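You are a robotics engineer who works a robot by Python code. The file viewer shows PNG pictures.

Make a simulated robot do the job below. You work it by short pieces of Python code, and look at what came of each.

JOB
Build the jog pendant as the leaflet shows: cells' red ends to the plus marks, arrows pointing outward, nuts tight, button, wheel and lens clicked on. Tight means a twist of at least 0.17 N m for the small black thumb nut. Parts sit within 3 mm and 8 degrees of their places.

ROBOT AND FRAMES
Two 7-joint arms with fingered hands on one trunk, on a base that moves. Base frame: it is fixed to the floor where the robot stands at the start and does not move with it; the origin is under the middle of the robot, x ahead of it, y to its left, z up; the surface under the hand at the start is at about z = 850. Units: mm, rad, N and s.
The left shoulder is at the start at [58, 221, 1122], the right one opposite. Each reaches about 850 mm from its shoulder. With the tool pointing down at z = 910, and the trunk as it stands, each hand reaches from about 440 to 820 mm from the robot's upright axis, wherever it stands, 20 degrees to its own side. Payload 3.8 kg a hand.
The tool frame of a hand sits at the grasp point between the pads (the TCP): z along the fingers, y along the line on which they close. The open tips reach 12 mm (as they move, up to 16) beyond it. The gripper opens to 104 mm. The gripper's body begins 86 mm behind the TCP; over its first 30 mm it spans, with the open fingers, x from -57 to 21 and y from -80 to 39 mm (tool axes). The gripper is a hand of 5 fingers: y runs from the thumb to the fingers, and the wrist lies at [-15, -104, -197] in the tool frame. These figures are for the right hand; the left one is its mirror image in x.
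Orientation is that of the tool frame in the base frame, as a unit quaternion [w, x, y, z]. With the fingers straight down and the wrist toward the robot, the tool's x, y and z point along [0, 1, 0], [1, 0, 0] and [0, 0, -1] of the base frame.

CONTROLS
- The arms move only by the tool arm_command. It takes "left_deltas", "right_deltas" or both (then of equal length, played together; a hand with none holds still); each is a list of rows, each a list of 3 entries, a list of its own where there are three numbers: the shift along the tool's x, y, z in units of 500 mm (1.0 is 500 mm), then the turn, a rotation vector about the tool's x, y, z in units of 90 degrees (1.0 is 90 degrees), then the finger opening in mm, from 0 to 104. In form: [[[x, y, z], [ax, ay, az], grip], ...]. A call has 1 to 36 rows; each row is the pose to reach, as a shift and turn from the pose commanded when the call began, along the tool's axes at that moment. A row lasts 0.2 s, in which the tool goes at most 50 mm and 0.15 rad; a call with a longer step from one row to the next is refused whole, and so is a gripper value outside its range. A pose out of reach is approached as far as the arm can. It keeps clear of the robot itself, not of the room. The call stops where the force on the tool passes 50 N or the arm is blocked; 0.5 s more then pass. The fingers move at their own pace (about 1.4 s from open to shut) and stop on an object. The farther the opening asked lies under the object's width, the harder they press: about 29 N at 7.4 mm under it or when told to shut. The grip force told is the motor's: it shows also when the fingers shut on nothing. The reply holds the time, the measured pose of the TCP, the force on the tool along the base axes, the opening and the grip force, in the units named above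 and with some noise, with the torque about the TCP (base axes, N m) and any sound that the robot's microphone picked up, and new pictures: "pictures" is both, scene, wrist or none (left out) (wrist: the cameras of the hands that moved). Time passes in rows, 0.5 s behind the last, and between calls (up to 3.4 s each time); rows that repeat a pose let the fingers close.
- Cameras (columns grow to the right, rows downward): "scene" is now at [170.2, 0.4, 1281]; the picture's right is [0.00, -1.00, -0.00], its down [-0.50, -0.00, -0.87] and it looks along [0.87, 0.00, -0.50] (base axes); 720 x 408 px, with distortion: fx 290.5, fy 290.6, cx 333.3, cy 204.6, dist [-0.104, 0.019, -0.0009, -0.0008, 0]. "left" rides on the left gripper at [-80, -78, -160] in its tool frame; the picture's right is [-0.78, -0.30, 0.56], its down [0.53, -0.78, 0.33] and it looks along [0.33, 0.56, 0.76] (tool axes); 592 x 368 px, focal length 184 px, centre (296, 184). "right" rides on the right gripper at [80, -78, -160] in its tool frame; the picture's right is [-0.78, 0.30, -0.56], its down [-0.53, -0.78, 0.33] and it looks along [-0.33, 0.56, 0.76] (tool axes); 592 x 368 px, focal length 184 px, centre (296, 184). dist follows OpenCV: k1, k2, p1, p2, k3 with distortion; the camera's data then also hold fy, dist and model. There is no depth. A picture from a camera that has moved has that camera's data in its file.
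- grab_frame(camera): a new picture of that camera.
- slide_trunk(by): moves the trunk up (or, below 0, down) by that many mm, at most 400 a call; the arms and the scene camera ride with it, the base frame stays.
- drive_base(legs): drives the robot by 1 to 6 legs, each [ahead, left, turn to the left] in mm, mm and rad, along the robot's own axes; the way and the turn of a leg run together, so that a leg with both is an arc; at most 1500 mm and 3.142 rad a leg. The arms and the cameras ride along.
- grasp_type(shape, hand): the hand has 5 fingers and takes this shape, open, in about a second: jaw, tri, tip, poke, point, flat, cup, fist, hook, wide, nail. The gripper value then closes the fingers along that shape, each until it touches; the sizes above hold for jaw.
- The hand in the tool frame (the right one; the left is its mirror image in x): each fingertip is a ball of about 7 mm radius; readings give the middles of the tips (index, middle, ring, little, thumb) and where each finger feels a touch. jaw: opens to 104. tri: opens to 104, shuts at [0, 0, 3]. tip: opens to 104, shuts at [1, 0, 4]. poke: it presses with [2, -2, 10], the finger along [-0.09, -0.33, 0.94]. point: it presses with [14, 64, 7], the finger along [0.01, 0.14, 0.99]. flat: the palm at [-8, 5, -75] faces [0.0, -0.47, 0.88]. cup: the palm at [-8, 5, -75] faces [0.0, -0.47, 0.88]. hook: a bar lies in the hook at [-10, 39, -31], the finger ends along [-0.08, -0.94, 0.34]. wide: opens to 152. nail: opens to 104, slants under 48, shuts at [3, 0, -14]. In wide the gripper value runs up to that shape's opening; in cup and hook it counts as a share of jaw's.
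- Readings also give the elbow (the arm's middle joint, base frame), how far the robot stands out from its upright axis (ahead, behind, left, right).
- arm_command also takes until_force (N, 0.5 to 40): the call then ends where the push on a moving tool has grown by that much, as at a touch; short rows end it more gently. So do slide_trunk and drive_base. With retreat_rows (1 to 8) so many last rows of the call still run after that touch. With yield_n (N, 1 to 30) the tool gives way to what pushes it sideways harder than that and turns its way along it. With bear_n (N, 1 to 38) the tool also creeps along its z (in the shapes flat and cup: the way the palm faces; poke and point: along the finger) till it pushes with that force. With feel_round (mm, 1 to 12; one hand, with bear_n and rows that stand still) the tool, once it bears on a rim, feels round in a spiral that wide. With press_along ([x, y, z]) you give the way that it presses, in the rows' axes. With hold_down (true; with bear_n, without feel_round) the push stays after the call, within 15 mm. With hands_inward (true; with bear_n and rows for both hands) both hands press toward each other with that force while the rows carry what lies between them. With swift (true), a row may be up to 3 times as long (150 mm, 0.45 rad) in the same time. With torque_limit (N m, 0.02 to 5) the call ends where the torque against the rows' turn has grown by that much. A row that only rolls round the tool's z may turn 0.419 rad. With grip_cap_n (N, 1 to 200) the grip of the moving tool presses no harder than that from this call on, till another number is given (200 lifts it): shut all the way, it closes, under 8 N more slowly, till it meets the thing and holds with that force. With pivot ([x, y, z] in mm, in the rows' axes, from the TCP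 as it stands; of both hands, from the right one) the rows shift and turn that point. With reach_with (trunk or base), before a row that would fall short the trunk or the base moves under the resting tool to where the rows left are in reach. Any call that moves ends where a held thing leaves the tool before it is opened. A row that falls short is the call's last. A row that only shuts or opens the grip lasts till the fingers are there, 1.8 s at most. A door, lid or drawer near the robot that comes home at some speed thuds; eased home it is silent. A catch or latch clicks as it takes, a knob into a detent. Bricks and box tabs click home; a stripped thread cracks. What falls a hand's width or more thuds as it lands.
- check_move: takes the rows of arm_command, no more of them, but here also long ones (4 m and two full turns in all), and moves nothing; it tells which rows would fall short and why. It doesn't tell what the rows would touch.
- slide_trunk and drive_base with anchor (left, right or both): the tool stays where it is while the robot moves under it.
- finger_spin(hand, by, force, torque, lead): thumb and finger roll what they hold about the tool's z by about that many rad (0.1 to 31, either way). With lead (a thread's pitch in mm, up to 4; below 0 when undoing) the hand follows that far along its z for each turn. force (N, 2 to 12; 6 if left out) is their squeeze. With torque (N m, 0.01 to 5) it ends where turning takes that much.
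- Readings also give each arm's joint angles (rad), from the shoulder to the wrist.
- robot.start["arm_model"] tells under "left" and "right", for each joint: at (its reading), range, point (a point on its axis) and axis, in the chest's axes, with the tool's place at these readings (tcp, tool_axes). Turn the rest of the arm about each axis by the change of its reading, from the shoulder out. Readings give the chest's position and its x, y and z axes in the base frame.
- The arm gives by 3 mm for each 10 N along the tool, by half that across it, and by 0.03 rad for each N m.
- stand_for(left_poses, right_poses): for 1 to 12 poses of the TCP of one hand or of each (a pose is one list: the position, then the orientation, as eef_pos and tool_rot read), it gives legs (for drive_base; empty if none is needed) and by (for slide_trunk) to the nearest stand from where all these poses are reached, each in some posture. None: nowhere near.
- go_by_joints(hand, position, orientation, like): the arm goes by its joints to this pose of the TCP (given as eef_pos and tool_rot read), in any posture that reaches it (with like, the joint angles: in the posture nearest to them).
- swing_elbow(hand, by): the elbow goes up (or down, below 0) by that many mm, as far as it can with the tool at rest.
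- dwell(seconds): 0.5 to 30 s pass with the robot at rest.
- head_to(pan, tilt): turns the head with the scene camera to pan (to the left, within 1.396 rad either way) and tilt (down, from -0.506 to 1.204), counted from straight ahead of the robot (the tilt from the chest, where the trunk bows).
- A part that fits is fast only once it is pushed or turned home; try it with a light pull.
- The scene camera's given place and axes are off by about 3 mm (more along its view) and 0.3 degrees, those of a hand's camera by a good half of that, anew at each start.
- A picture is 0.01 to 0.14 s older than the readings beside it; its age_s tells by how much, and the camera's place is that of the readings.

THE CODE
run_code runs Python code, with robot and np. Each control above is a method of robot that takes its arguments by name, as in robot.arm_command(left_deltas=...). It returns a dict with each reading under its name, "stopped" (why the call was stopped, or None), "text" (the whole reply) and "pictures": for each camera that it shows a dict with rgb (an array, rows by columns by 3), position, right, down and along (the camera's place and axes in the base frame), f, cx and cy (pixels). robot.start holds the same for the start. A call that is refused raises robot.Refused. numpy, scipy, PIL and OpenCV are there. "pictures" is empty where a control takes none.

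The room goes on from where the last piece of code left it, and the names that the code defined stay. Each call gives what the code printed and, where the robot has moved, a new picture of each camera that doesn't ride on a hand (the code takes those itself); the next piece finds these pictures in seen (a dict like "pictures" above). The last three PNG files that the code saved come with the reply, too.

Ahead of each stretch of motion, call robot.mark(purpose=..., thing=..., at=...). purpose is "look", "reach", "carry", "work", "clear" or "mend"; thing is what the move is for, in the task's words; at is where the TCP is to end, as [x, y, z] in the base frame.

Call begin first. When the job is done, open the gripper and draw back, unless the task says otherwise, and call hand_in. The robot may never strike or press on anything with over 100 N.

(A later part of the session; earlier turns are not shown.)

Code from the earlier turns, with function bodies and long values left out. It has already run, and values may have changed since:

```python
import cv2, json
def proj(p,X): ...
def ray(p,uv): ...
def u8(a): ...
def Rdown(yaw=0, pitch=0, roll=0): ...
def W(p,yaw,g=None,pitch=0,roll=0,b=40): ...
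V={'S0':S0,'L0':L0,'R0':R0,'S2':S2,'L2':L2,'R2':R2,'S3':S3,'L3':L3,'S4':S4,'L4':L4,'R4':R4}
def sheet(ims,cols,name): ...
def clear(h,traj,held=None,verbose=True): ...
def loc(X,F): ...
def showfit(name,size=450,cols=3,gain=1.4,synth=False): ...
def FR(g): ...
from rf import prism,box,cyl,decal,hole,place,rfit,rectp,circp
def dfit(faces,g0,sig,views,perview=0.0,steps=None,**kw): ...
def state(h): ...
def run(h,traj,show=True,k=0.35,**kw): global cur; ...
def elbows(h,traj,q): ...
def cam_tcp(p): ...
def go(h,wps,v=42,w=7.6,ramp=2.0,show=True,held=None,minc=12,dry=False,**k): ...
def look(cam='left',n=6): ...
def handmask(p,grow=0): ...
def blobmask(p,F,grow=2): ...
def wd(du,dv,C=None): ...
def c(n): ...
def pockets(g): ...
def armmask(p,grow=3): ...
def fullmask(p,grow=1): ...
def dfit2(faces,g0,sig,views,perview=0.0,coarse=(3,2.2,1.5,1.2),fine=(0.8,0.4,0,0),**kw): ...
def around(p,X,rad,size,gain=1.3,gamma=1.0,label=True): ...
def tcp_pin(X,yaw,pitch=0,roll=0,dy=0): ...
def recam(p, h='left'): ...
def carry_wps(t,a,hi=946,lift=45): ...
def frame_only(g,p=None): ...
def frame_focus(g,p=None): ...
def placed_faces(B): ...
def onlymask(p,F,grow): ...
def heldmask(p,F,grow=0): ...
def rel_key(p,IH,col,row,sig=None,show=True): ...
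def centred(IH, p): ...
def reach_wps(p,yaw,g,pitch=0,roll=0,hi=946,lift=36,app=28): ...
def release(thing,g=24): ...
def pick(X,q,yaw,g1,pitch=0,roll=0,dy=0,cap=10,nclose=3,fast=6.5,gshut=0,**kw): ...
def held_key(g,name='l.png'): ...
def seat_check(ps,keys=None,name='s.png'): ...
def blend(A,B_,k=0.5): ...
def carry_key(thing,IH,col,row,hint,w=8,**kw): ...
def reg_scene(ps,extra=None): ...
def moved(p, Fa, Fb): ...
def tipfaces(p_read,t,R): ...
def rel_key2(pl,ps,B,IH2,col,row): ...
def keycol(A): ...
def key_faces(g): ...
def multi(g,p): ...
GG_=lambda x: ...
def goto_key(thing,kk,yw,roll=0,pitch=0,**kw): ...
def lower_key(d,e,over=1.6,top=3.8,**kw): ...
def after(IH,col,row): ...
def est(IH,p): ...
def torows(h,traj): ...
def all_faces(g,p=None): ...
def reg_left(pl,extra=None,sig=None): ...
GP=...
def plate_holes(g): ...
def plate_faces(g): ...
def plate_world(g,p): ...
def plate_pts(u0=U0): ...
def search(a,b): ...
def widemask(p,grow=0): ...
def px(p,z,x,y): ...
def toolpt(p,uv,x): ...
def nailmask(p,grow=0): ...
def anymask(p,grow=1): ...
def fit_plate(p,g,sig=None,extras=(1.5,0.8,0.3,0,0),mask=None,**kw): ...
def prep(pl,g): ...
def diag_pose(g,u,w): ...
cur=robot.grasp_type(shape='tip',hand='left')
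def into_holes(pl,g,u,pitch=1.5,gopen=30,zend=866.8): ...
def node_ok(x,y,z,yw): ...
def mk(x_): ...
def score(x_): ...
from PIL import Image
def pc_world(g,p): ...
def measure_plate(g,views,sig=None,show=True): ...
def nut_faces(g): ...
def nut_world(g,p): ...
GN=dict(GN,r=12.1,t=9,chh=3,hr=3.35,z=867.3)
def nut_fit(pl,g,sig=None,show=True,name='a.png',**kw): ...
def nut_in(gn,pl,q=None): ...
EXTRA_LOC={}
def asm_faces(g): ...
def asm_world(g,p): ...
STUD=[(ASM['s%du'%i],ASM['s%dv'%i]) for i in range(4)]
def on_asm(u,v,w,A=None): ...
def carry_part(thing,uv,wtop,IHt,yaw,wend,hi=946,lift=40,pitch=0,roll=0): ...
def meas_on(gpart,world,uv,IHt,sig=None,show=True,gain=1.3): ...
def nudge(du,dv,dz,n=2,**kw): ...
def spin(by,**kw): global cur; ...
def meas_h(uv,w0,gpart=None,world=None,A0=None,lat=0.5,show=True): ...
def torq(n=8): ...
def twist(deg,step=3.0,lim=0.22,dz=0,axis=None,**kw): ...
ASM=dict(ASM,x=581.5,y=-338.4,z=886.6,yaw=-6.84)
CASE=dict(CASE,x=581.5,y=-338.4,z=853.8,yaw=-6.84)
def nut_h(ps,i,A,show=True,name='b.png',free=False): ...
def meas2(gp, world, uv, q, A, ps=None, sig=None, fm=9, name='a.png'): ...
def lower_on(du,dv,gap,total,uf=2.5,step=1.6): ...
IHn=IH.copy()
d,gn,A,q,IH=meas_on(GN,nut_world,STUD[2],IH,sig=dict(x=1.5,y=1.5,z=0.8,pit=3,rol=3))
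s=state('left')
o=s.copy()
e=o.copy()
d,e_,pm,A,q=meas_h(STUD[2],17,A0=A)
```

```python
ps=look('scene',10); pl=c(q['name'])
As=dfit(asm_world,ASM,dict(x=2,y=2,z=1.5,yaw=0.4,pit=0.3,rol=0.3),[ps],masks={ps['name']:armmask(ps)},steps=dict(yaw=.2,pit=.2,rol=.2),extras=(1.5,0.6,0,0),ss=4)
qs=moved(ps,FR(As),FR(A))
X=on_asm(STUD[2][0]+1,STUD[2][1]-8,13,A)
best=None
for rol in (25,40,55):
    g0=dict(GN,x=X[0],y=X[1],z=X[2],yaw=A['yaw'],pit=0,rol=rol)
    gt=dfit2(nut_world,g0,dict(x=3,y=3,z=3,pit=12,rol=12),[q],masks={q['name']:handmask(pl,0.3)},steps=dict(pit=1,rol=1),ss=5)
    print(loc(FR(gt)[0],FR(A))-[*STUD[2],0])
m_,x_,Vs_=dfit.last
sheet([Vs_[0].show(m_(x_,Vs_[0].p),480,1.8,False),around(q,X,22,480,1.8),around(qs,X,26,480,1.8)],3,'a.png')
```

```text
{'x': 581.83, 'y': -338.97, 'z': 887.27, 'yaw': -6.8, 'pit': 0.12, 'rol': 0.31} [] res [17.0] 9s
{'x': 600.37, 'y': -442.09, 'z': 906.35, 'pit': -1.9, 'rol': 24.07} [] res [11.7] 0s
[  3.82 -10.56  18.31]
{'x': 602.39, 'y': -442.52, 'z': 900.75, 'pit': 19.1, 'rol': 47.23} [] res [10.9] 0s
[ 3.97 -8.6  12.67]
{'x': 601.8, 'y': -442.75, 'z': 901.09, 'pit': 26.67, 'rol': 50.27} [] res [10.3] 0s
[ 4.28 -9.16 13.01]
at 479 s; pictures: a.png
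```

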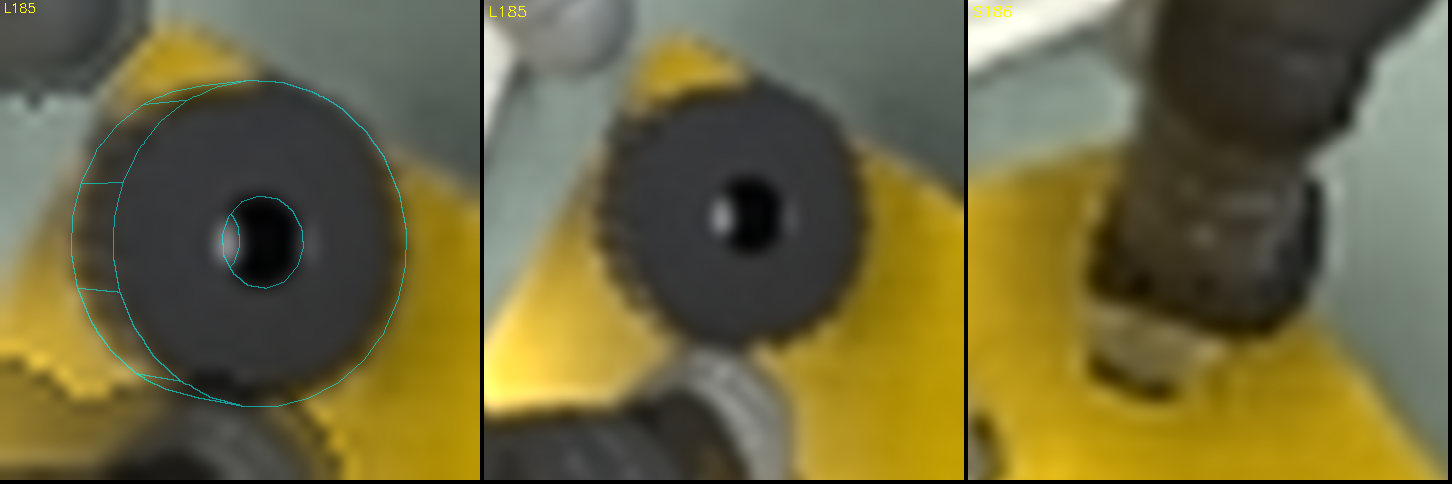

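```python
AOLD=dict(ASM,x=575.1,y=-339.15,z=886.5,yaw=-2.78)
REG={}
def regpic(n,A0,uvmask=None):
    p=c(n); m=fullmask(p,1.5)
    if uvmask is not None:
        X=on_asm(*uvmask,18,A0); m=m|blobmask(p,place(cyl(0,0,15,-18,12,'a','a',12),(X,np.eye(3))),2)
    Af=dfit(asm_world,A0,dict(x=2,y=2,z=1.5,yaw=0.4,pit=0.4,rol=0.4),[p],masks={n:m},steps=dict(yaw=.2,pit=.2,rol=.2),extras=(1.5,0.6,0,0),ss=4)
    REG[n]=moved(p,FR(Af),(np.zeros(3),np.eye(3))); return REG[n]
sv=dict(EXTRA_LOC); EXTRA_LOC.clear()
regpic('L165',AOLD); regpic('S168',AOLD); regpic('L171',AOLD,STUD[0]); regpic('L174',AOLD,STUD[0])
EXTRA_LOC.update(sv)
regpic('S179',ASM); regpic('L183',ASM,STUD[2]); regpic('L181',ASM,STUD[2])
ims=[]
for i,ns in [(3,['L183','L181','L171','L174','L165','S179']),(2,['L171','L174','L165','S168','S179']),(0,['L165','S168']),(1,['L165','L171','L183','S168','S179'])]:
    for n in ns: ims.append(around(REG[n],[*STUD[i],6],11,240,1.0))
sheet(ims,6,'a.png')
```

```text
{'x': 575.56, 'y': -339.13, 'z': 887.03, 'yaw': -2.75, 'pit': -0.02, 'rol': 0.45} [] res [16.5] 20s
{'x': 575.04, 'y': -339.13, 'z': 887.37, 'yaw': -2.84, 'pit': -0.2, 'rol': 0.46} [] res [17.3] 10s
{'x': 574.74, 'y': -338.29, 'z': 887.66, 'yaw': -2.92, 'pit': -0.18, 'rol': 0.11} [] res [17.4] 23s
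{'x': 575.84, 'y': -338.64, 'z': 886.49, 'yaw': -2.76, 'pit': -0.0, 'rol': 0.15} [] res [18.3] 13s
{'x': 581.8, 'y': -339.0, 'z': 887.43, 'yaw': -6.86, 'pit': -0.25, 'rol': 0.41} [] res [18.9] 7s
{'x': 582.64, 'y': -339.51, 'z': 887.15, 'yaw': -6.88, 'pit': 0.04, 'rol': 0.83} [] res [20.5] 14s
{'x': 582.25, 'y': -339.27, 'z': 886.55, 'yaw': -7.01, 'pit': -0.1, 'rol': 0.72} [] res [18.8] 14s
at 479 s; pictures: a.png
```

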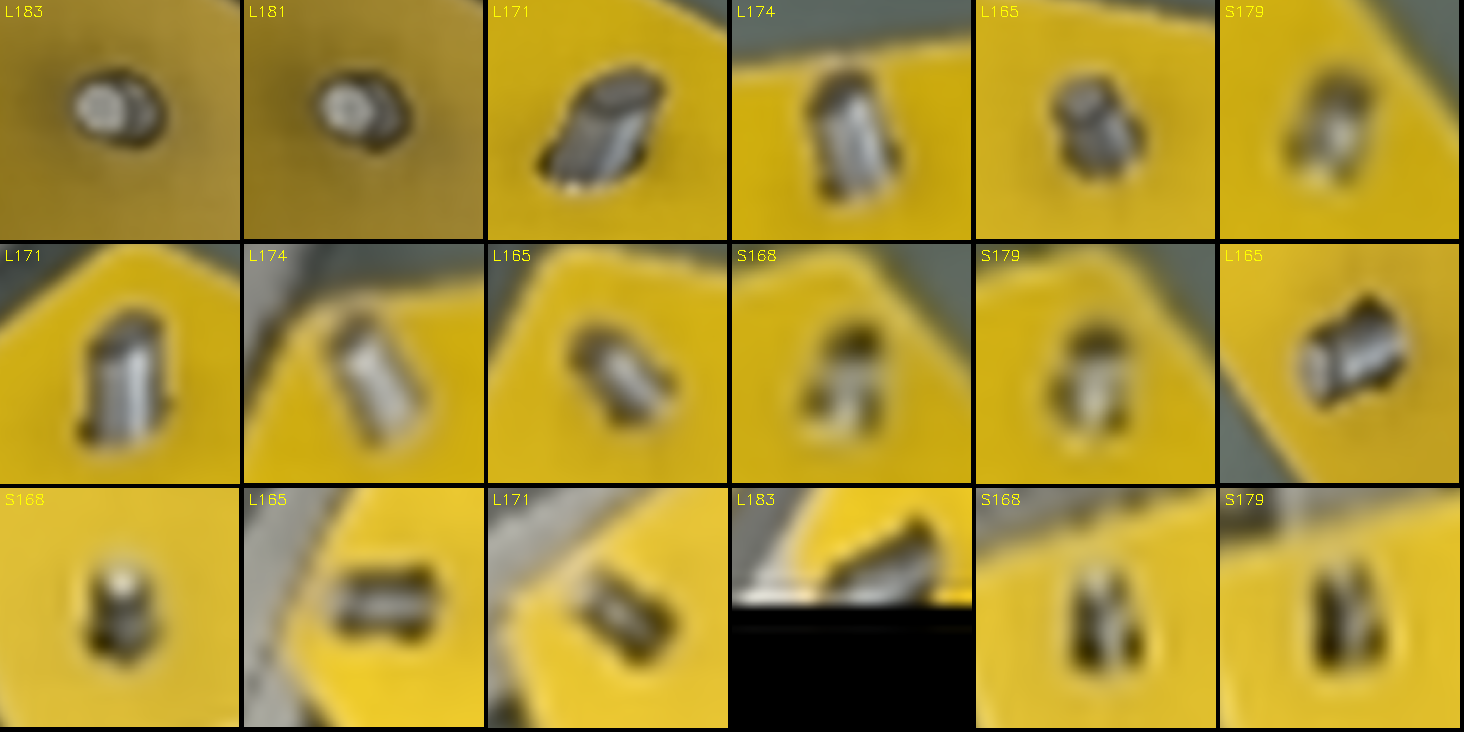

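```python
def stud_model(g,p):
    return hole(circp(g['hu'],g['hv'],3.5,16),0,-2.6,'wall','hh','thru')+cyl(g['u'],g['v'],g['r'],-2,g['h']-0.7,'stud','st',16,grp=2)+cyl(g['u'],g['v'],g['r'],g['h']-0.7,g['h'],'studc','sc',16,r1=g['r']-0.7,grp=2)
for i,ns in [(3,['L183','L181','L171','L174','L165','S179','S168']),(2,['L171','L174','L165','S168','S179']),(0,['L165','S168']),(1,['L165','L171','S168','S179'])]:
    g0=dict(u=STUD[i][0],v=STUD[i][1],hu=STUD[i][0],hv=STUD[i][1],r=2.9,h=10.8)
    gs=dfit(stud_model,g0,dict(u=1,v=1,hu=1,hv=1,r=.2,h=1),[REG[n] for n in ns],perview=0.15,ss=6,extras=(0.8,0.3,0,0),margin=3)
    if i==2: showfit('a.png',260,5,1.0)
GN=dict(GN,chh=4.6)
for pit,rol in ((20,45),(28,52)):
    X=on_asm(STUD[2][0]+4.1,STUD[2][1]-10,14.5,A)
    gt=dfit(nut_world,dict(GN,x=X[0],y=X[1],z=X[2],yaw=A['yaw'],pit=pit,rol=rol),dict(x=3,y=3,z=0.3,pit=12,rol=12),[q],masks={q['name']:handmask(pl,0.3)},steps=dict(pit=1,rol=1),ss=6,extras=(1.5,1,0.5,0,0,0))
    ct=loc(FR(gt)[0],FR(A))-[*STUD[2],0]; nn=FR(A)[1].T@FR(gt)[1][:,2]; til=np.degrees(np.arccos(nn[2]))
    print(ct.round(2),nn.round(3),'tilt',til.round(1),'az',np.degrees(np.arctan2(nn[1],nn[0])).round(1),'low rim',(ct[2]-9*nn[2]-12*np.sin(np.radians(til))).round(1),'collar end',(ct-13.6*nn).round(1))
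showfit('b.png',500,1,1.9)
```

```text
{'u': 95.97, 'v': -40.77, 'hu': 96.01, 'hv': -40.71, 'r': 2.78, 'h': 10.21} [ 0.04  0.19  0.02  0.05  0.18  0.03  0.03 -0.3  -0.09 -0.02  0.04 -0.   -0.08 -0.06 -0.07 -0.03 -0.   -0.03 -0.03 -0.06 -0.05] res [12.4, 12.7, 16.9, 35.2, 13.1, 20.7, 20.0] 4s
{'u': 95.82, 'v': 41.04, 'hu': 95.52, 'hv': 40.62, 'r': 2.85, 'h': 10.08} [ 0.05 -0.05  0.   -0.01  0.03  0.02 -0.01 -0.02 -0.04 -0.01  0.04  0.01 -0.01  0.    0.  ] res [22.7, 39.3, 17.1, 34.1, 24.8] 3s
{'u': -95.72, 'v': -45.95, 'hu': -95.51, 'hv': -45.99, 'r': 2.72, 'h': 11.07} [ 0.04 -0.03 -0.06 -0.03  0.03 -0.  ] res [21.7, 14.7] 1s
{'u': -95.53, 'v': 45.81, 'hu': -95.42, 'hv': 45.45, 'r': 2.62, 'h': 11.17} [ 0.09  0.04 -0.02 -0.08 -0.02  0.02  0.01 -0.01 -0.01  0.01 -0.04 -0.02] res [27.6, 28.3, 28.2, 27.3] 2s
{'x': 601.29, 'y': -442.7, 'z': 902.48, 'pit': 22.12, 'rol': 46.37} [] res [10.5] 1s
[ 4.29 -9.64 14.42] [ 0.26 -0.71  0.65] tilt 49.4 az -69.7 low rim -0.6 collar end [0.7 0.  5.6]
{'x': 600.82, 'y': -442.96, 'z': 902.5, 'pit': 30.4, 'rol': 49.99} [] res [10.3] 1s
[  4.61 -10.08  14.44] [ 0.33 -0.76  0.57] tilt 55.5 az -66.5 low rim -0.6 collar end [0.1 0.2 6.7]
at 479 s; pictures: a.png, b.png
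```

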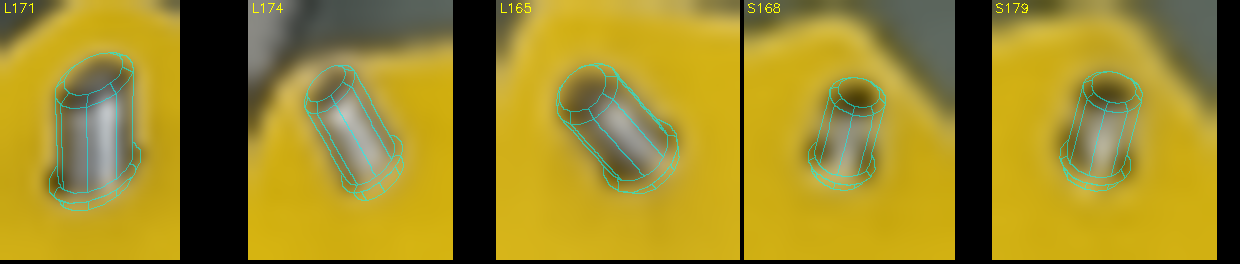

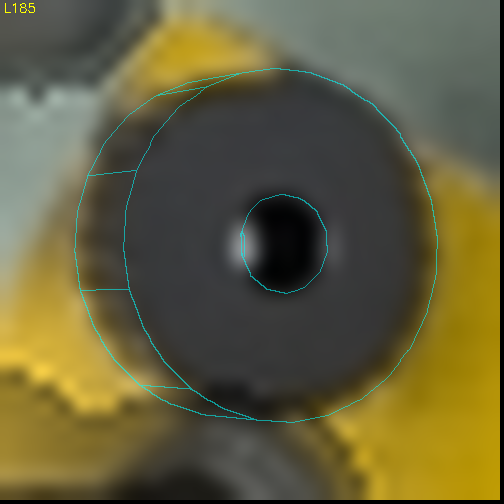

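```python
ASM.update(s0u=-95.8,s0v=-46,s1u=-95.7,s1v=45.9,s2u=95.8,s2v=41.0,s3u=95.9,s3v=-40.9,sh=10.4,sr=2.8); STUD=[(ASM['s%du'%i],ASM['s%dv'%i]) for i in range(4)]
ASM.update(x=581.9,y=-339.1,yaw=-6.88); CASE.update(x=581.9,y=-339.1,yaw=-6.88)
A2=A; q2=q
ct=np.array([4.4,-9.9,14.8]); nn=np.array([0.29,-0.73,0.62]); nn/=np.linalg.norm(nn)
Xc=on_asm(STUD[2][0]+ct[0],STUD[2][1]+ct[1],ct[2]); nw=FR(ASM)[1]@nn
yaw,roll=-75,51
print(Rdown(yaw,0,roll)[:,2],-nw)
ph=tcp_pin(Xc+nw*9,yaw,0,roll)
s=state('left')
wp=[W(s[:3]+[0,0,0.5],s[3],38,s[4],s[5],b=2),W(s[:3]+[-1,0,22],s[3],41,s[4],s[5],b=10),W(ph+nw*10+[0,0,6],yaw+5,41,0,roll-8,b=12),W(ph,yaw,41,0,roll)]
tr=go('left',wp,dry=True)
o=clear('left',tr); print(elbows('left',tr,cur['left_joint angles']).round(0)); print(tr.round(1))
```

```text
[ 0.75  0.2  -0.63] [ 0.76  0.2  -0.62]
clear leaf-hand,leaf-arm,back,left [ 56. 137. 407. 347.] held [] elbow zmin 1140.0 end [ 574. -121. 1183.] rows 11 every row is in reach
min clear: leaf-hand, leaf-arm, backwall, leftwall, table, [ikerr max], held: leaf, wall, table [ 56. 137. 407. 347.  48.   0.] ikmax 0.0 argmin [ 0  0  0  4 10  7] n 11 elbow end [ 574. -121. 1183.]
[[ 634.  -46. 1140.    2.    0.   -2.    2.    1.   -1.    1.]
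 [ 630.  -53. 1149.    2.    0.   -2.    2.    1.   -1.    1.]
 [ 622.  -66. 1156.    2.    0.   -2.    2.    1.   -1.    1.]
 [ 614.  -77. 1161.    2.    0.   -2.    2.    1.   -1.    1.]
 [ 607.  -87. 1166.    2.    0.   -2.    2.    1.   -1.    1.]
 [ 599.  -96. 1171.    2.   -0.   -2.    2.    1.   -1.    1.]
 [ 591. -104. 1176.    2.   -0.   -2.    2.    1.   -1.    1.]
 [ 584. -112. 1180.    2.   -0.   -2.    2.    1.   -1.    1.]
 [ 578. -117. 1183.    2.   -0.   -2.    2.    1.   -1.    1.]
 [ 575. -120. 1183.    2.   -0.   -2.    2.    1.   -1.    1.]
 [ 574. -121. 1183.    2.   -0.   -2.    2.    1.   -1.    1.]]
[[ 611.3 -439.3  916.8  -39.8   -0.2   -0.1   39.4]
 [ 608.5 -439.9  928.1  -42.3   -0.1    3.4   41. ]
 [ 604.8 -441.   927.1  -46.4   -0.1    9.3   41. ]
 [ 601.1 -442.   926.2  -50.6   -0.1   15.3   41. ]
 [ 597.4 -443.   925.2  -54.7   -0.1   21.2   41. ]
 [ 593.7 -444.   924.3  -58.9   -0.1   27.1   41. ]
 [ 590.  -445.1  923.3  -63.    -0.    33.    41. ]
 [ 586.3 -446.1  922.4  -67.2   -0.    38.9   41. ]
 [ 585.6 -446.3  918.8  -71.2    0.    44.9   41. ]
 [ 589.9 -445.2  911.8  -74.1    0.    49.5   41. ]
 [ 591.3 -444.8  909.5  -75.     0.    51.    41. ]]
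at 479 s; pictures: scene
```

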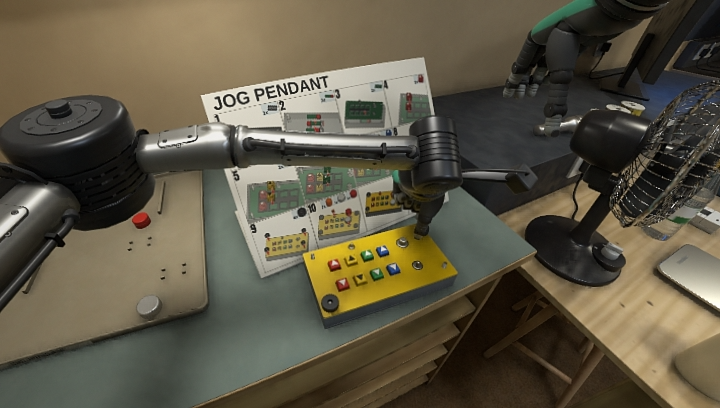

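```python
robot.mark(purpose='mend',thing='tipped black thumb nut at the far right stud',at=tcp_pin(Xc-nw*3.5,yaw,0,roll).round(1).tolist())
r=go('left',wp,v=32,w=7)
pl=look('left',10); q=recam(pl)
Image.fromarray(u8(pl['rgb'])).resize((1184,736),Image.LANCZOS).save('b.png')
A=dfit(asm_world,ASM,dict(x=2,y=2,z=1.5,yaw=0.4,pit=0.4,rol=0.4),[q],masks={q['name']:handmask(pl,1.5)|blobmask(q,nut_world(gt,q),4)},steps=dict(yaw=.2,pit=.2,rol=.2),extras=(2,1.2,0.6,0,0),ss=4)
showfit('c.png',900,1,1.3)
sheet([around(q,Xc,28,700,1.8)],1,'a.png')
```

```text
t=482.0 stop=None
 left: p=[590.9, -444.3, 909.7] ypr=[-75.3, 0.2, 51.3] F=[-1.0, -0.1, 0.2] T=[0.02, 0.01, -0.01] w=40.6 gf=0.1 elbow=[594.7, -107.7, 1127.4]
{'x': 581.04, 'y': -339.49, 'z': 887.65, 'yaw': -6.79, 'pit': -0.08, 'rol': 0.1} [] res [21.9] 15s
at 482 s; pictures: scene, b.png, c.png, a.png
```

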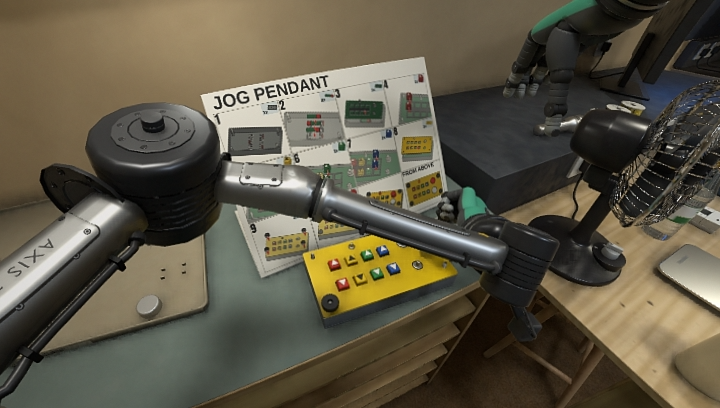

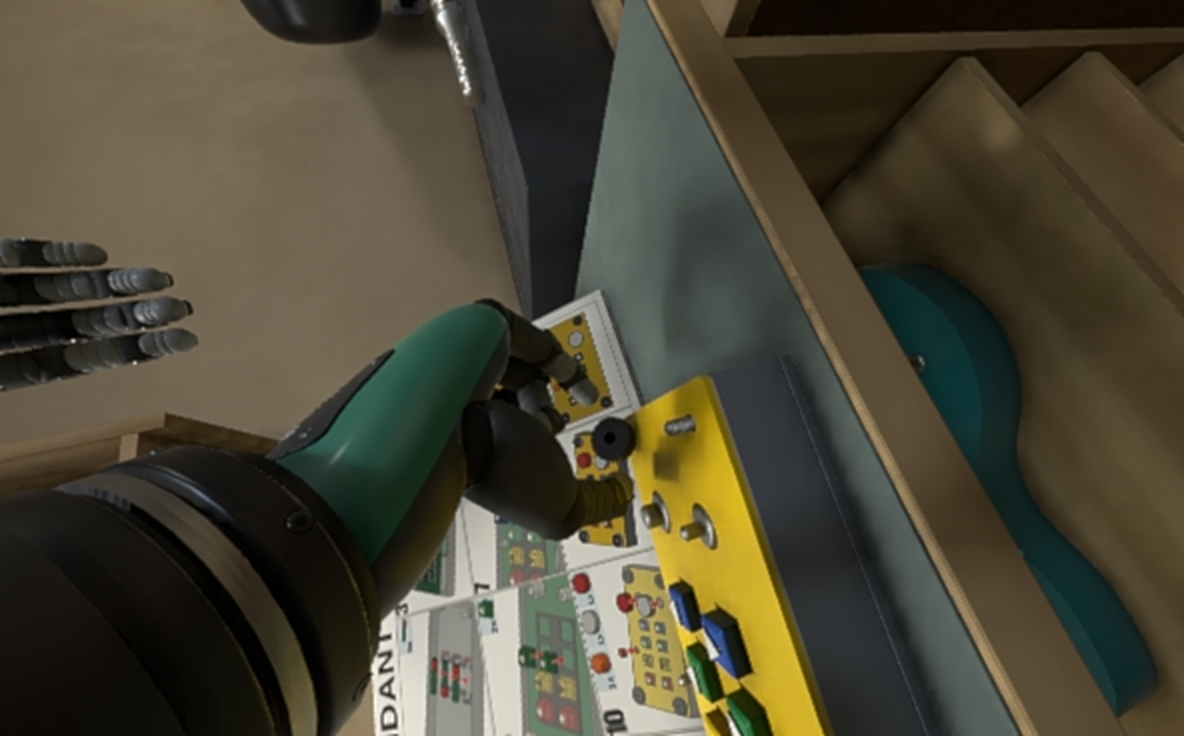

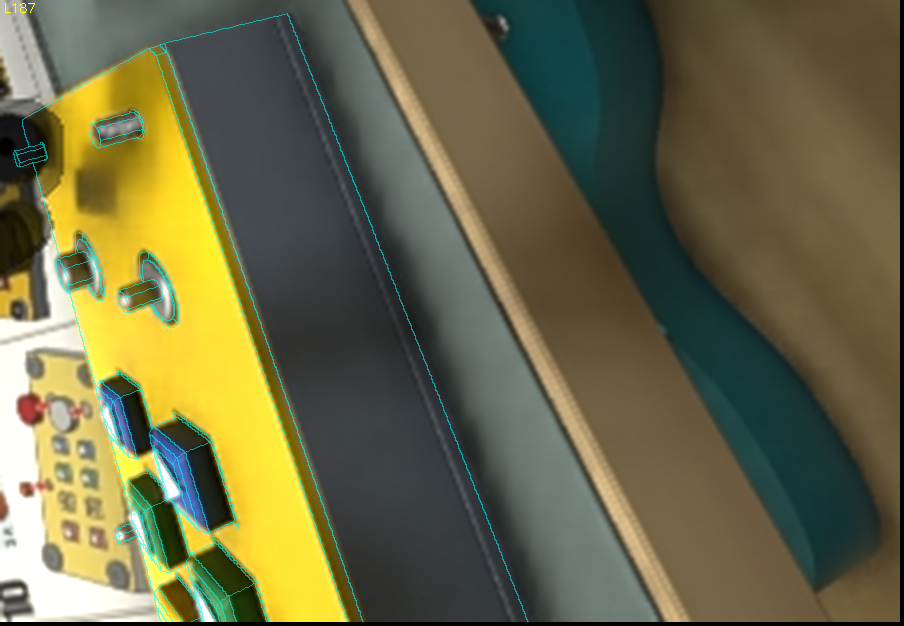

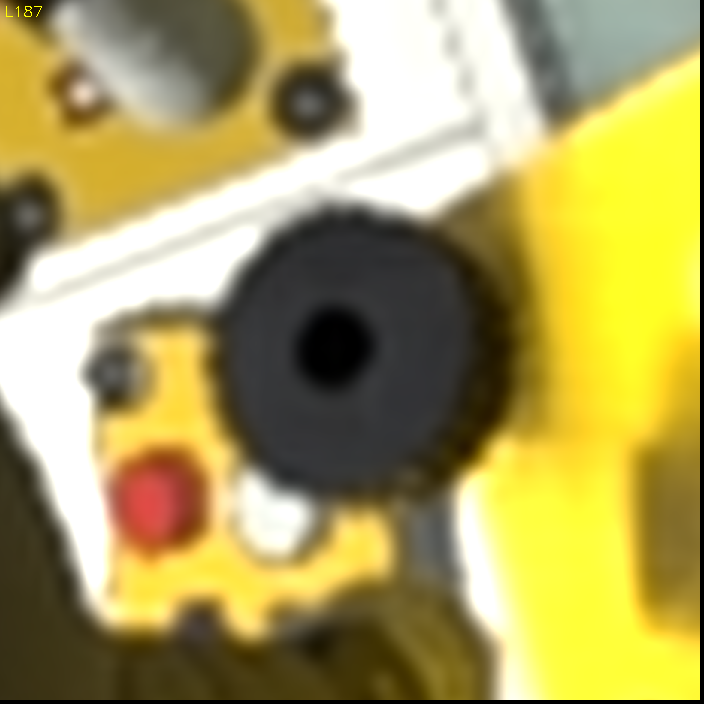

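```python
qa=moved(q2,FR(A2),FR(A))
X=on_asm(STUD[2][0]+4.4,STUD[2][1]-9.9,14.8,A)
gt=dfit(nut_world,dict(GN,x=X[0],y=X[1],z=X[2],yaw=A['yaw'],pit=25,rol=48),dict(x=3,y=3,z=3,pit=12,rol=12,t=0.7,r=0.2),[qa,q],masks={qa['name']:handmask(c(qa['name']),0.3),q['name']:handmask(pl,0.3)},steps=dict(pit=1,rol=1),ss=6,extras=(1.5,1,0.5,0,0,0))
ct=loc(FR(gt)[0],FR(A))-[*STUD[2],0]; nn=FR(A)[1].T@FR(gt)[1][:,2]; til=np.degrees(np.arccos(nn[2]))
print(ct.round(2),nn.round(3),'tilt',til.round(1),'az',np.degrees(np.arctan2(nn[1],nn[0])).round(1),'low rim',(ct[2]-gt['t']*nn[2]-12*np.sin(np.radians(til))).round(1),'collar end',(ct-12.5*nn).round(1))
showfit('a.png',560,2,1.9); nut_in(gt,pl,q)
```

```text
{'x': 599.86, 'y': -442.46, 'z': 902.76, 'pit': 23.07, 'rol': 47.37, 't': 8.85, 'r': 11.99} [] res [10.4, 41.4] 2s
[  4.24 -10.11  14.92] [ 0.27 -0.73  0.62] tilt 51.4 az -70.1 low rim 0.0 collar end [ 0.9 -0.9  7.1]
nut top in tool [ 0.09  0.26 11.62] axis tilt x,y deg [0.1 1.3]
at 482 s; pictures: a.png
```

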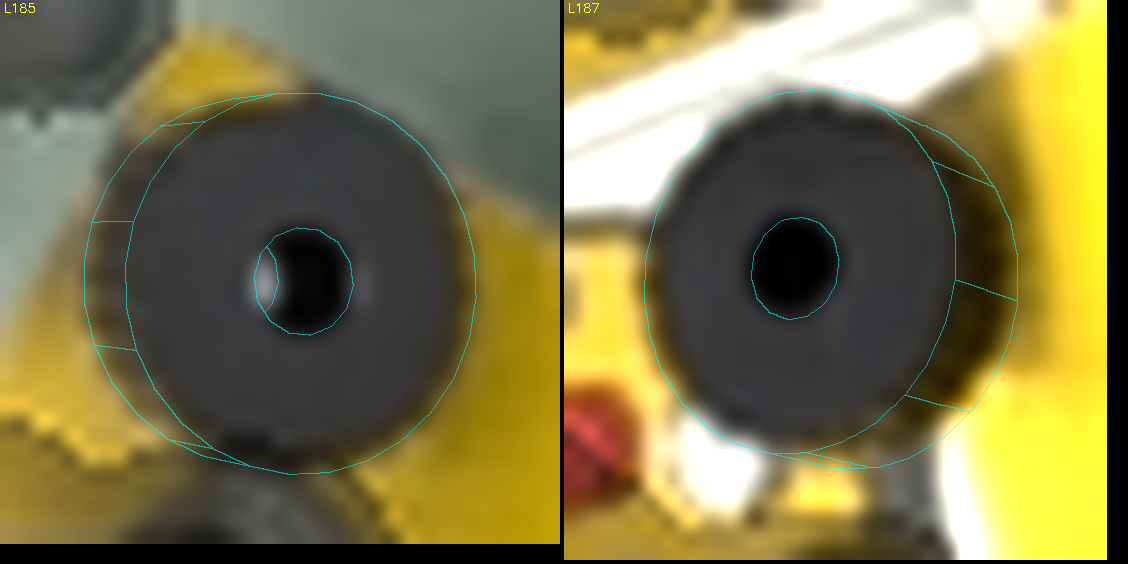

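```python
s=state('left'); R=Rdown(*s[3:6]); e=s.copy(); e[:3]+=R@np.array([0.2,0.6,11.9]); e[6]=34
tr=[s+(e-s)*k for k in (0.35,0.75,1)]; e2=e.copy(); e2[6]=0
r=run('left',np.array(tr+[e2]*3),grip_cap_n=8,k=0.15); print(r['left_fingertips'][0],r['left_fingertips'][4])
pl=look('left',10); q=recam(pl)
A=dfit(asm_world,A,dict(x=2,y=2,z=1.5,yaw=0.4,pit=0.4,rol=0.4),[q],masks={q['name']:handmask(pl,1.5)|blobmask(q,nut_world(gt,q),4)},steps=dict(yaw=.2,pit=.2,rol=.2),extras=(1.2,0.6,0,0),ss=4)
X=on_asm(STUD[2][0]+ct[0],STUD[2][1]+ct[1],ct[2],A); g0=dict(gt,x=X[0],y=X[1],z=X[2]); print('if unmoved:',end=' '); nut_in(g0,pl,q)
g1=dfit(nut_world,g0,dict(x=.6,y=1.2,z=.6,pit=3,rol=3),[q],masks={q['name']:handmask(pl,0.3)},steps=dict(pit=1,rol=1),ss=6,extras=(1,0.5,0,0)); a,ax=nut_in(g1,pl,q)
showfit('a.png',560,2,1.9)
```

```text
t=484.8 stop=None
 left: p=[599.0, -442.6, 901.7] ypr=[-75.2, 0.3, 51.2] F=[-0.3, -0.1, -0.1] T=[-0.02, -0.02, 0.02] w=20.5 gf=7.5 elbow=[599.3, -101.3, 1109.1]
 EXTRA: left_mean force: [0.08, -0.14, -0.17] | left_touch: [[0.0, 12.0, 4.5], -, -, -, [-0.8, -11.7, 3.3]] | right_mean force: [-0.08, -0.17, 0.05]
[0.0, 16.5, 4.0] [0.6, -18.3, 3.2]
{'x': 580.91, 'y': -340.01, 'z': 887.25, 'yaw': -6.93, 'pit': -0.2, 'rol': 0.34} [] res [24.4] 17s
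if unmoved: nut top in tool [ 0.14  0.31 -0.76] axis tilt x,y deg [0.1 1.2]
{'x': 599.48, 'y': -443.12, 'z': 902.41, 'pit': 22.62, 'rol': 47.32} [] res [28.7] 0s
nut top in tool [-0.07  0.45 -0.56] axis tilt x,y deg [-0.1  1.5]
at 485 s; pictures: scene, a.png
```

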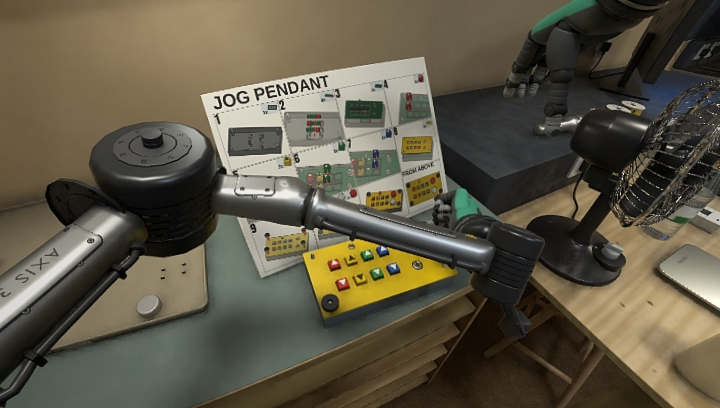

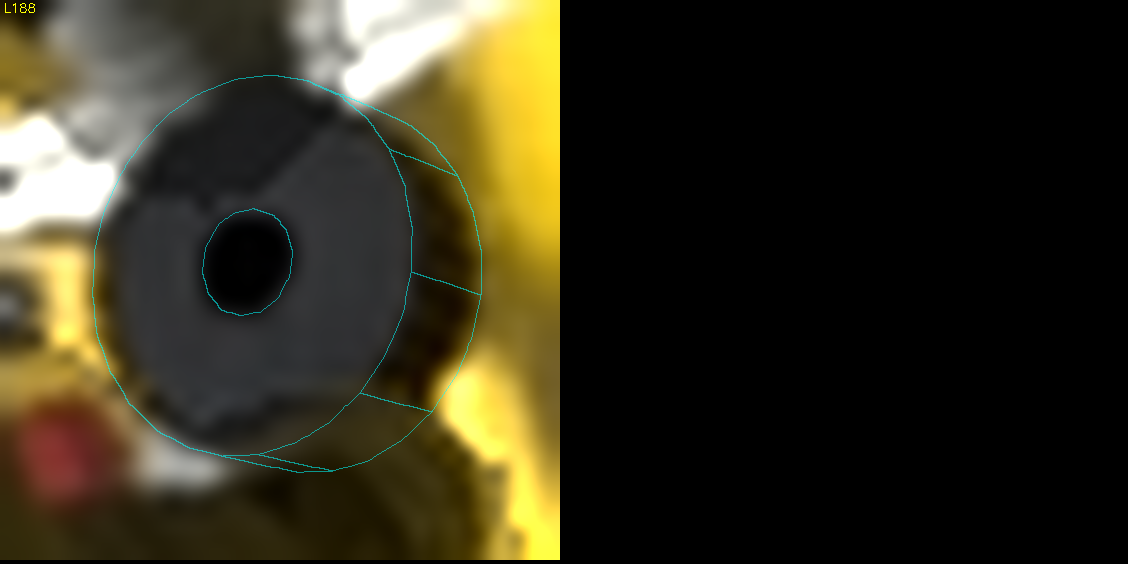

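```python
IHn=np.array([0.0,0.35,-0.7]); s=state('left'); R=Rdown(*s[3:6])
a=np.array([-75,0,0.]); t=on_asm(*STUD[2],26.5)-Rdown(*a)@IHn
robot.mark(purpose='mend',thing='black thumb nut back onto the far right stud',at=(t-[0,0,10]).round(1).tolist())
p1=s[:3]-R[:,2]*7+[0,0,4]
wp=[W(p1,s[3],None,s[4],s[5],b=4),W(t+[-5,-1,4],-75,None,0,20,b=10),W(t,-75,None,0,0)]
r=go('left',wp,v=26,w=7)
d,gn,A,q,IH=meas_on(GN,nut_world,STUD[2],IHn,sig=dict(x=1.5,y=1.5,z=0.15,pit=3,rol=3))
```

```text
t=487.3 stop=None
 left: p=[609.9, -437.3, 912.9] ypr=[-75.2, -0.0, 0.0] F=[0.3, 0.6, -0.5] T=[0.02, 0.0, -0.01] w=20.5 gf=7.9 elbow=[637.8, -10.2, 1048.3]
 EXTRA: left_touch: [[-0.8, 11.7, 4.2], -, -, -, [-0.3, -11.8, 2.9]]
{'x': 581.7, 'y': -339.83, 'z': 886.52, 'yaw': -6.94, 'pit': -0.74, 'rol': 0.23} [] res [20.0] 17s
{'x': 611.17, 'y': -438.22, 'z': 913.43, 'pit': 5.18, 'rol': 0.87} [] res [9.9] 1s
part top rel. to post: du,dv,w [-1.36  0.25 25.52]
nut top in tool [ 0.45  0.62 -0.62] axis tilt x,y deg [ 2.1 -4.8]
pinch mid rel. to post [-1.71 -0.7  21.21]
at 487 s; pictures: scene, a.png
```

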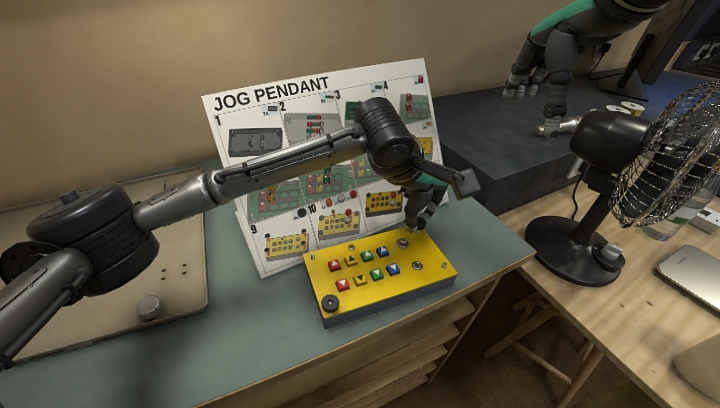

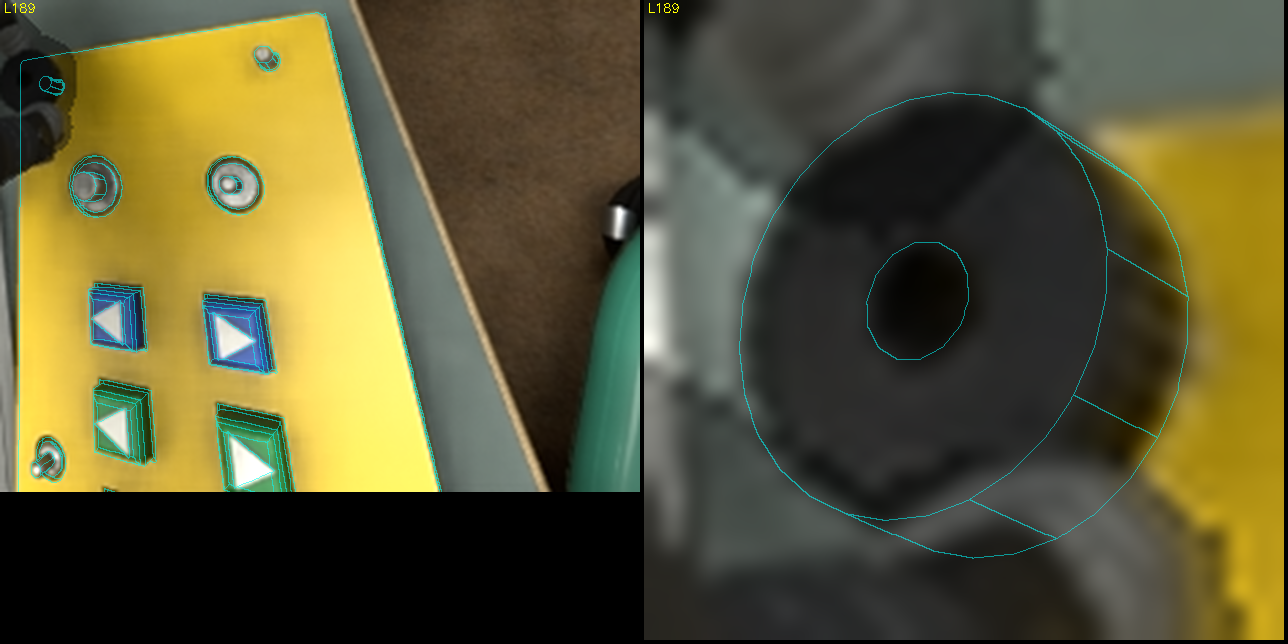

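```python
def hole_px(p,uv0,r0=3.6):
    im=p['rgb'].mean(2).astype(np.float32); uv=np.array(uv0,float); S=8
    gx=np.arange(-7*S,7*S+1)/S; dx,dy=np.meshgrid(gx,gx)
    for it in range(6):
        sub=cv2.remap(im,(uv[0]+dx).astype(np.float32),(uv[1]+dy).astype(np.float32),cv2.INTER_CUBIC); rr=np.hypot(dx,dy)
        ring=(rr>r0+1.6)&(rr<r0+3.0); Am=np.c_[np.ones(ring.sum()),dx[ring],dy[ring]]; co=np.linalg.lstsq(Am,sub[ring],rcond=None)[0]; bg=co[0]+co[1]*dx+co[2]*dy
        wgt=np.clip(1-sub/bg-0.25,0,1)*(rr<r0+1.6); uv+=np.array([(wgt*dx).sum(),(wgt*dy).sum()])/wgt.sum()
    return uv
def hole_tool(p,z,guess=(0,0)):
    t,R=cam_tcp(p); pc=c(p['name']); uv=hole_px(pc,np.array(proj(pc,t+R@np.array([*guess,z]))).ravel())
    dr=R.T@np.array(ray(pc,uv)).ravel(); o=R.T@(pc['position']-t); X=o+dr*(z-o[2])/dr[2]; return X,uv
for n,z,gs in [('L169',0,(0,-1)),('L170',0,(0,-1)),('L171',0,(0,-1)),('L172',0,(0,0)),('L180',-0.7,(-2.5,0)),('L181',-0.7,(-3.5,0)),('L183',-0.7,(-3.5,0.5)),('L184',-0.7,(-3.5,0.5)),('L188',-0.7,(0,0.4)),('L189',-0.7,(0,0.4))]:
    X,uv=hole_tool(c(n),z,gs); tch=V[n]['read'].get('left_touch'); tp=np.array(V[n]['read']['left_fingertips'])
    print(n,X.round(2),uv.round(2),'touchmid',((np.array(tch[0])+tch[4])/2).round(1) if tch and tch[0] and tch[4] else None,'tipmid',((tp[0]+tp[4])/2).round(1))
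X,uv=hole_tool(c('L189'),-0.7); print('by hole:',(loc(q['tcp']+q['Rt']@X,FR(A))-[*STUD[2],0]).round(2))
d2,g2,qs=meas2(dict(gn,pit=0,rol=0),nut_world,STUD[2],q,A,sig=dict(x=1.5,y=1.5,z=1.5,pit=1,rol=1))
```

```text
L169 [-0.31 -1.78  0.  ] [299.59 218.23] touchmid [-0.4 -2.   3.8] tipmid [-0.  -2.   3.9]
L170 [-0.04 -1.12 -0.  ] [299.2 217.8] touchmid [-0.3 -1.   3.9] tipmid [-0.3 -1.8  3.4]
L171 [-0.05 -1.26  0.  ] [299.26 217.91] touchmid [-0.6 -1.6  3.4] tipmid [-0.3 -1.8  3.4]
L172 [-0.02 -0.26  0.  ] [298.93 217.08] touchmid [-0.2 -0.4  3.6] tipmid [-0.6 -0.4  4.1]
L180 [-2.98 -0.24 -0.7 ] [300.78 215.57] touchmid [-1.  -0.9  3.7] tipmid [-0.2 -1.   3.6]
L181 [-3.9  -0.34 -0.7 ] [301.52 215.23] touchmid [-1.1 -0.4  4. ] tipmid [-0.2 -1.   3.6]
L183 [-3.55  0.35 -0.7 ] [301.04 214.81] touchmid [-1.4 -0.2  3.8] tipmid [-0.2 -1.   3.6]
L184 [-3.54  0.44 -0.7 ] [301.02 214.75] touchmid [-2.  -0.9  3.2] tipmid [-0.  -0.3  3.8]
L188 [-0.07  0.19 -0.7 ] [298.47 216.55] touchmid [-0.4  0.2  3.9] tipmid [ 0.3 -0.9  3.6]
L189 [-0.04  0.32 -0.7 ] [298.41 216.44] touchmid [-0.6 -0.1  3.6] tipmid [ 0.3 -0.9  3.6]
by hole: [-1.44 -0.31 25.6 ]
{'x': 581.92, 'y': -339.22, 'z': 887.39, 'yaw': -6.84, 'pit': -0.02, 'rol': 0.35} [] res [16.4] 11s
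{'x': 611.42, 'y': -437.98, 'z': 913.31, 'pit': 0.59, 'rol': -0.35} [] res [9.9, 19.6] 1s
stereo: top rel. to post [-1.63  0.47 25.41] lean [1.3 0.6]
nut top in tool [ 0.76  0.45 -0.5 ] axis tilt x,y deg [-0.2 -0.7]
at 487 s; pictures: a.png
```

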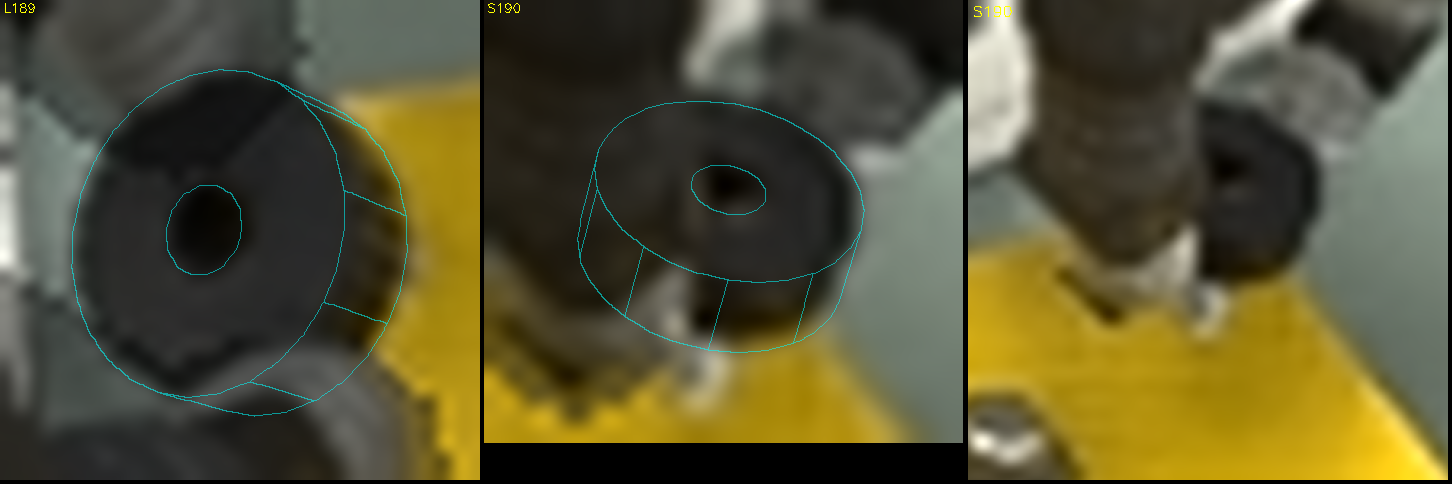

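```python
GN=dict(GN,chh=4,t=9,r=12,z=868.0)
def meas_hole(i,z,A0,guess=(0,0),show=True):
    pl=look('left',10); q=recam(pl); X,uv=hole_tool(pl,z,guess); Xw=q['tcp']+q['Rt']@X
    gp=dict(GN,x=Xw[0],y=Xw[1],z=Xw[2]); hm=handmask(pl,1.0)|blobmask(q,nut_world(gp,q),3)
    A=dfit(asm_world,A0,dict(x=2,y=2,z=1.5,yaw=0.4,pit=0.3,rol=0.3),[q],masks={q['name']:hm},steps=dict(yaw=.2,pit=.2,rol=.2),extras=(1.5,0.6,0,0),ss=4)
    d=loc(Xw,FR(A))-[*STUD[i],0]; tch=cur.get('left_touch')
    print('hole in tool',X.round(2),'touchmid',((np.array(tch[0])+tch[4])/2).round(1) if tch and tch[0] and tch[4] else None,'| nut top rel. stud',d.round(2),'bottom above tip',round(d[2]-13-10.3,1))
    if show:
        im=around(q,Xw,22,520,1.8); sc=520/(2*22*q['f']/((Xw-q['position'])@q['along'])); cv2.circle(im,(260,260),int(3.3*520/44),(0,255,255),1)
        sheet([im],1,'a.png')
    return d,A,q,X
r=nudge(1.45,0.1,-1.0,until_force=3)
d,A,q,X=meas_hole(2,-0.7,dict(A,pit=-0.2))
```

```text
t=487.9 stop=None
 left: p=[610.2, -440.4, 912.0] ypr=[-75.2, -0.0, 0.0] F=[-0.6, -0.2, 0.3] T=[-0.01, -0.01, 0.01] w=20.5 gf=7.6 elbow=[636.1, -13.4, 1045.8]
 EXTRA: left_touch: [[-0.1, 11.7, 4.0], -, -, -, [0.0, -11.7, 3.0]]
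{'x': 581.63, 'y': -339.84, 'z': 886.52, 'yaw': -6.97, 'pit': -0.99, 'rol': 0.73} [] res [19.7] 13s
hole in tool [-0.05  0.28 -0.7 ] touchmid [-0.   0.   3.5] | nut top rel. stud [ 0.56  0.07 23.92] bottom above tip 0.6
at 488 s; pictures: scene, a.png
```

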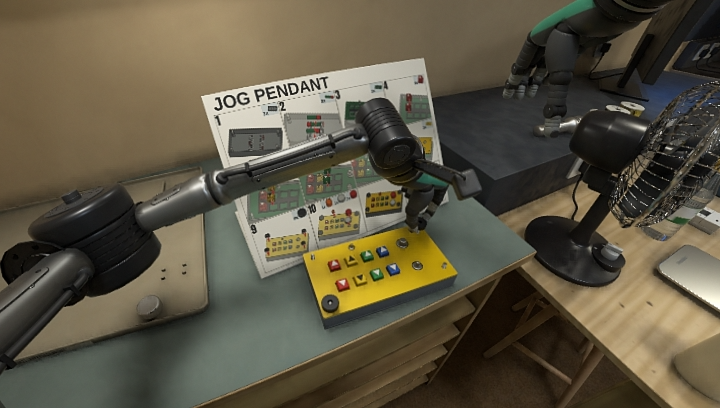

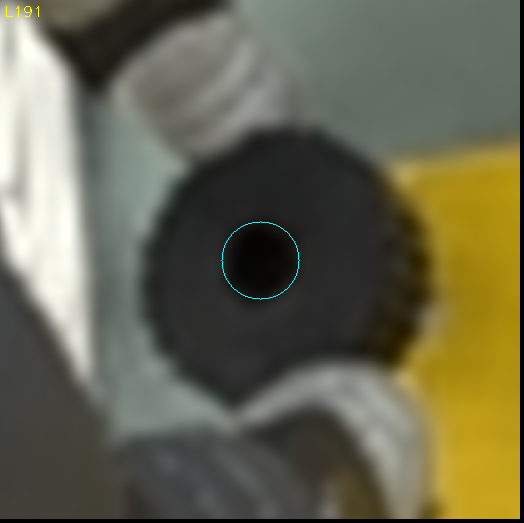

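```python
def keymask(q,A,grow=2):
    m=np.zeros(q['rgb'].shape[:2],bool)
    for u,v in pockets(GP):
        F=place(box(u,v,20,20,-1,10.5,'a','a'),FR(A))
        if ((np.vstack([f[0] for f in F])-q['position'])@q['along']).min()>15: m|=blobmask(q,F,grow)
    return m
def reg_plate(q,A0,extra=None,tilt=0.12,keys=False):
    pl=c(q['name']); m=fullmask(pl,1.2)
    if extra is not None: m=m|blobmask(q,extra,3)
    A0=dict(A0,pit=0,rol=0)
    if not keys: m=m|keymask(q,A0)
    return dfit(asm_world,A0,dict(x=2,y=2,z=1.5,yaw=0.4,pit=tilt,rol=tilt),[q],masks={q['name']:m},steps=dict(yaw=.2,pit=.2,rol=.2),extras=(1.5,0.6,0,0),ss=4)
Xw=q['tcp']+q['Rt']@X; ex=nut_world(dict(GN,x=Xw[0],y=Xw[1],z=Xw[2]),q)
for kw in (dict(tilt=0.01),dict(tilt=0.01,keys=True),dict(tilt=0.4)):
    A_=reg_plate(q,ASM,ex,**kw); print((loc(Xw,FR(A_))-[*STUD[2],0]).round(2))
    if kw==dict(tilt=0.01): showfit('a.png',1100,1,1.2)
```

```text
{'x': 581.89, 'y': -340.02, 'z': 886.87, 'yaw': -6.87, 'pit': -0.0, 'rol': 0.0} [] res [21.6] 13s
[ 0.04 -0.68 25.73]
{'x': 581.67, 'y': -339.82, 'z': 887.03, 'yaw': -6.83, 'pit': -0.01, 'rol': 0.01} [] res [21.1] 13s
[ 0.24 -0.49 25.56]
{'x': 581.83, 'y': -340.0, 'z': 886.62, 'yaw': -6.89, 'pit': -0.29, 'rol': 0.33} [] res [21.5] 14s
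[ 0.17 -0.43 25.28]
at 488 s; pictures: a.png
```

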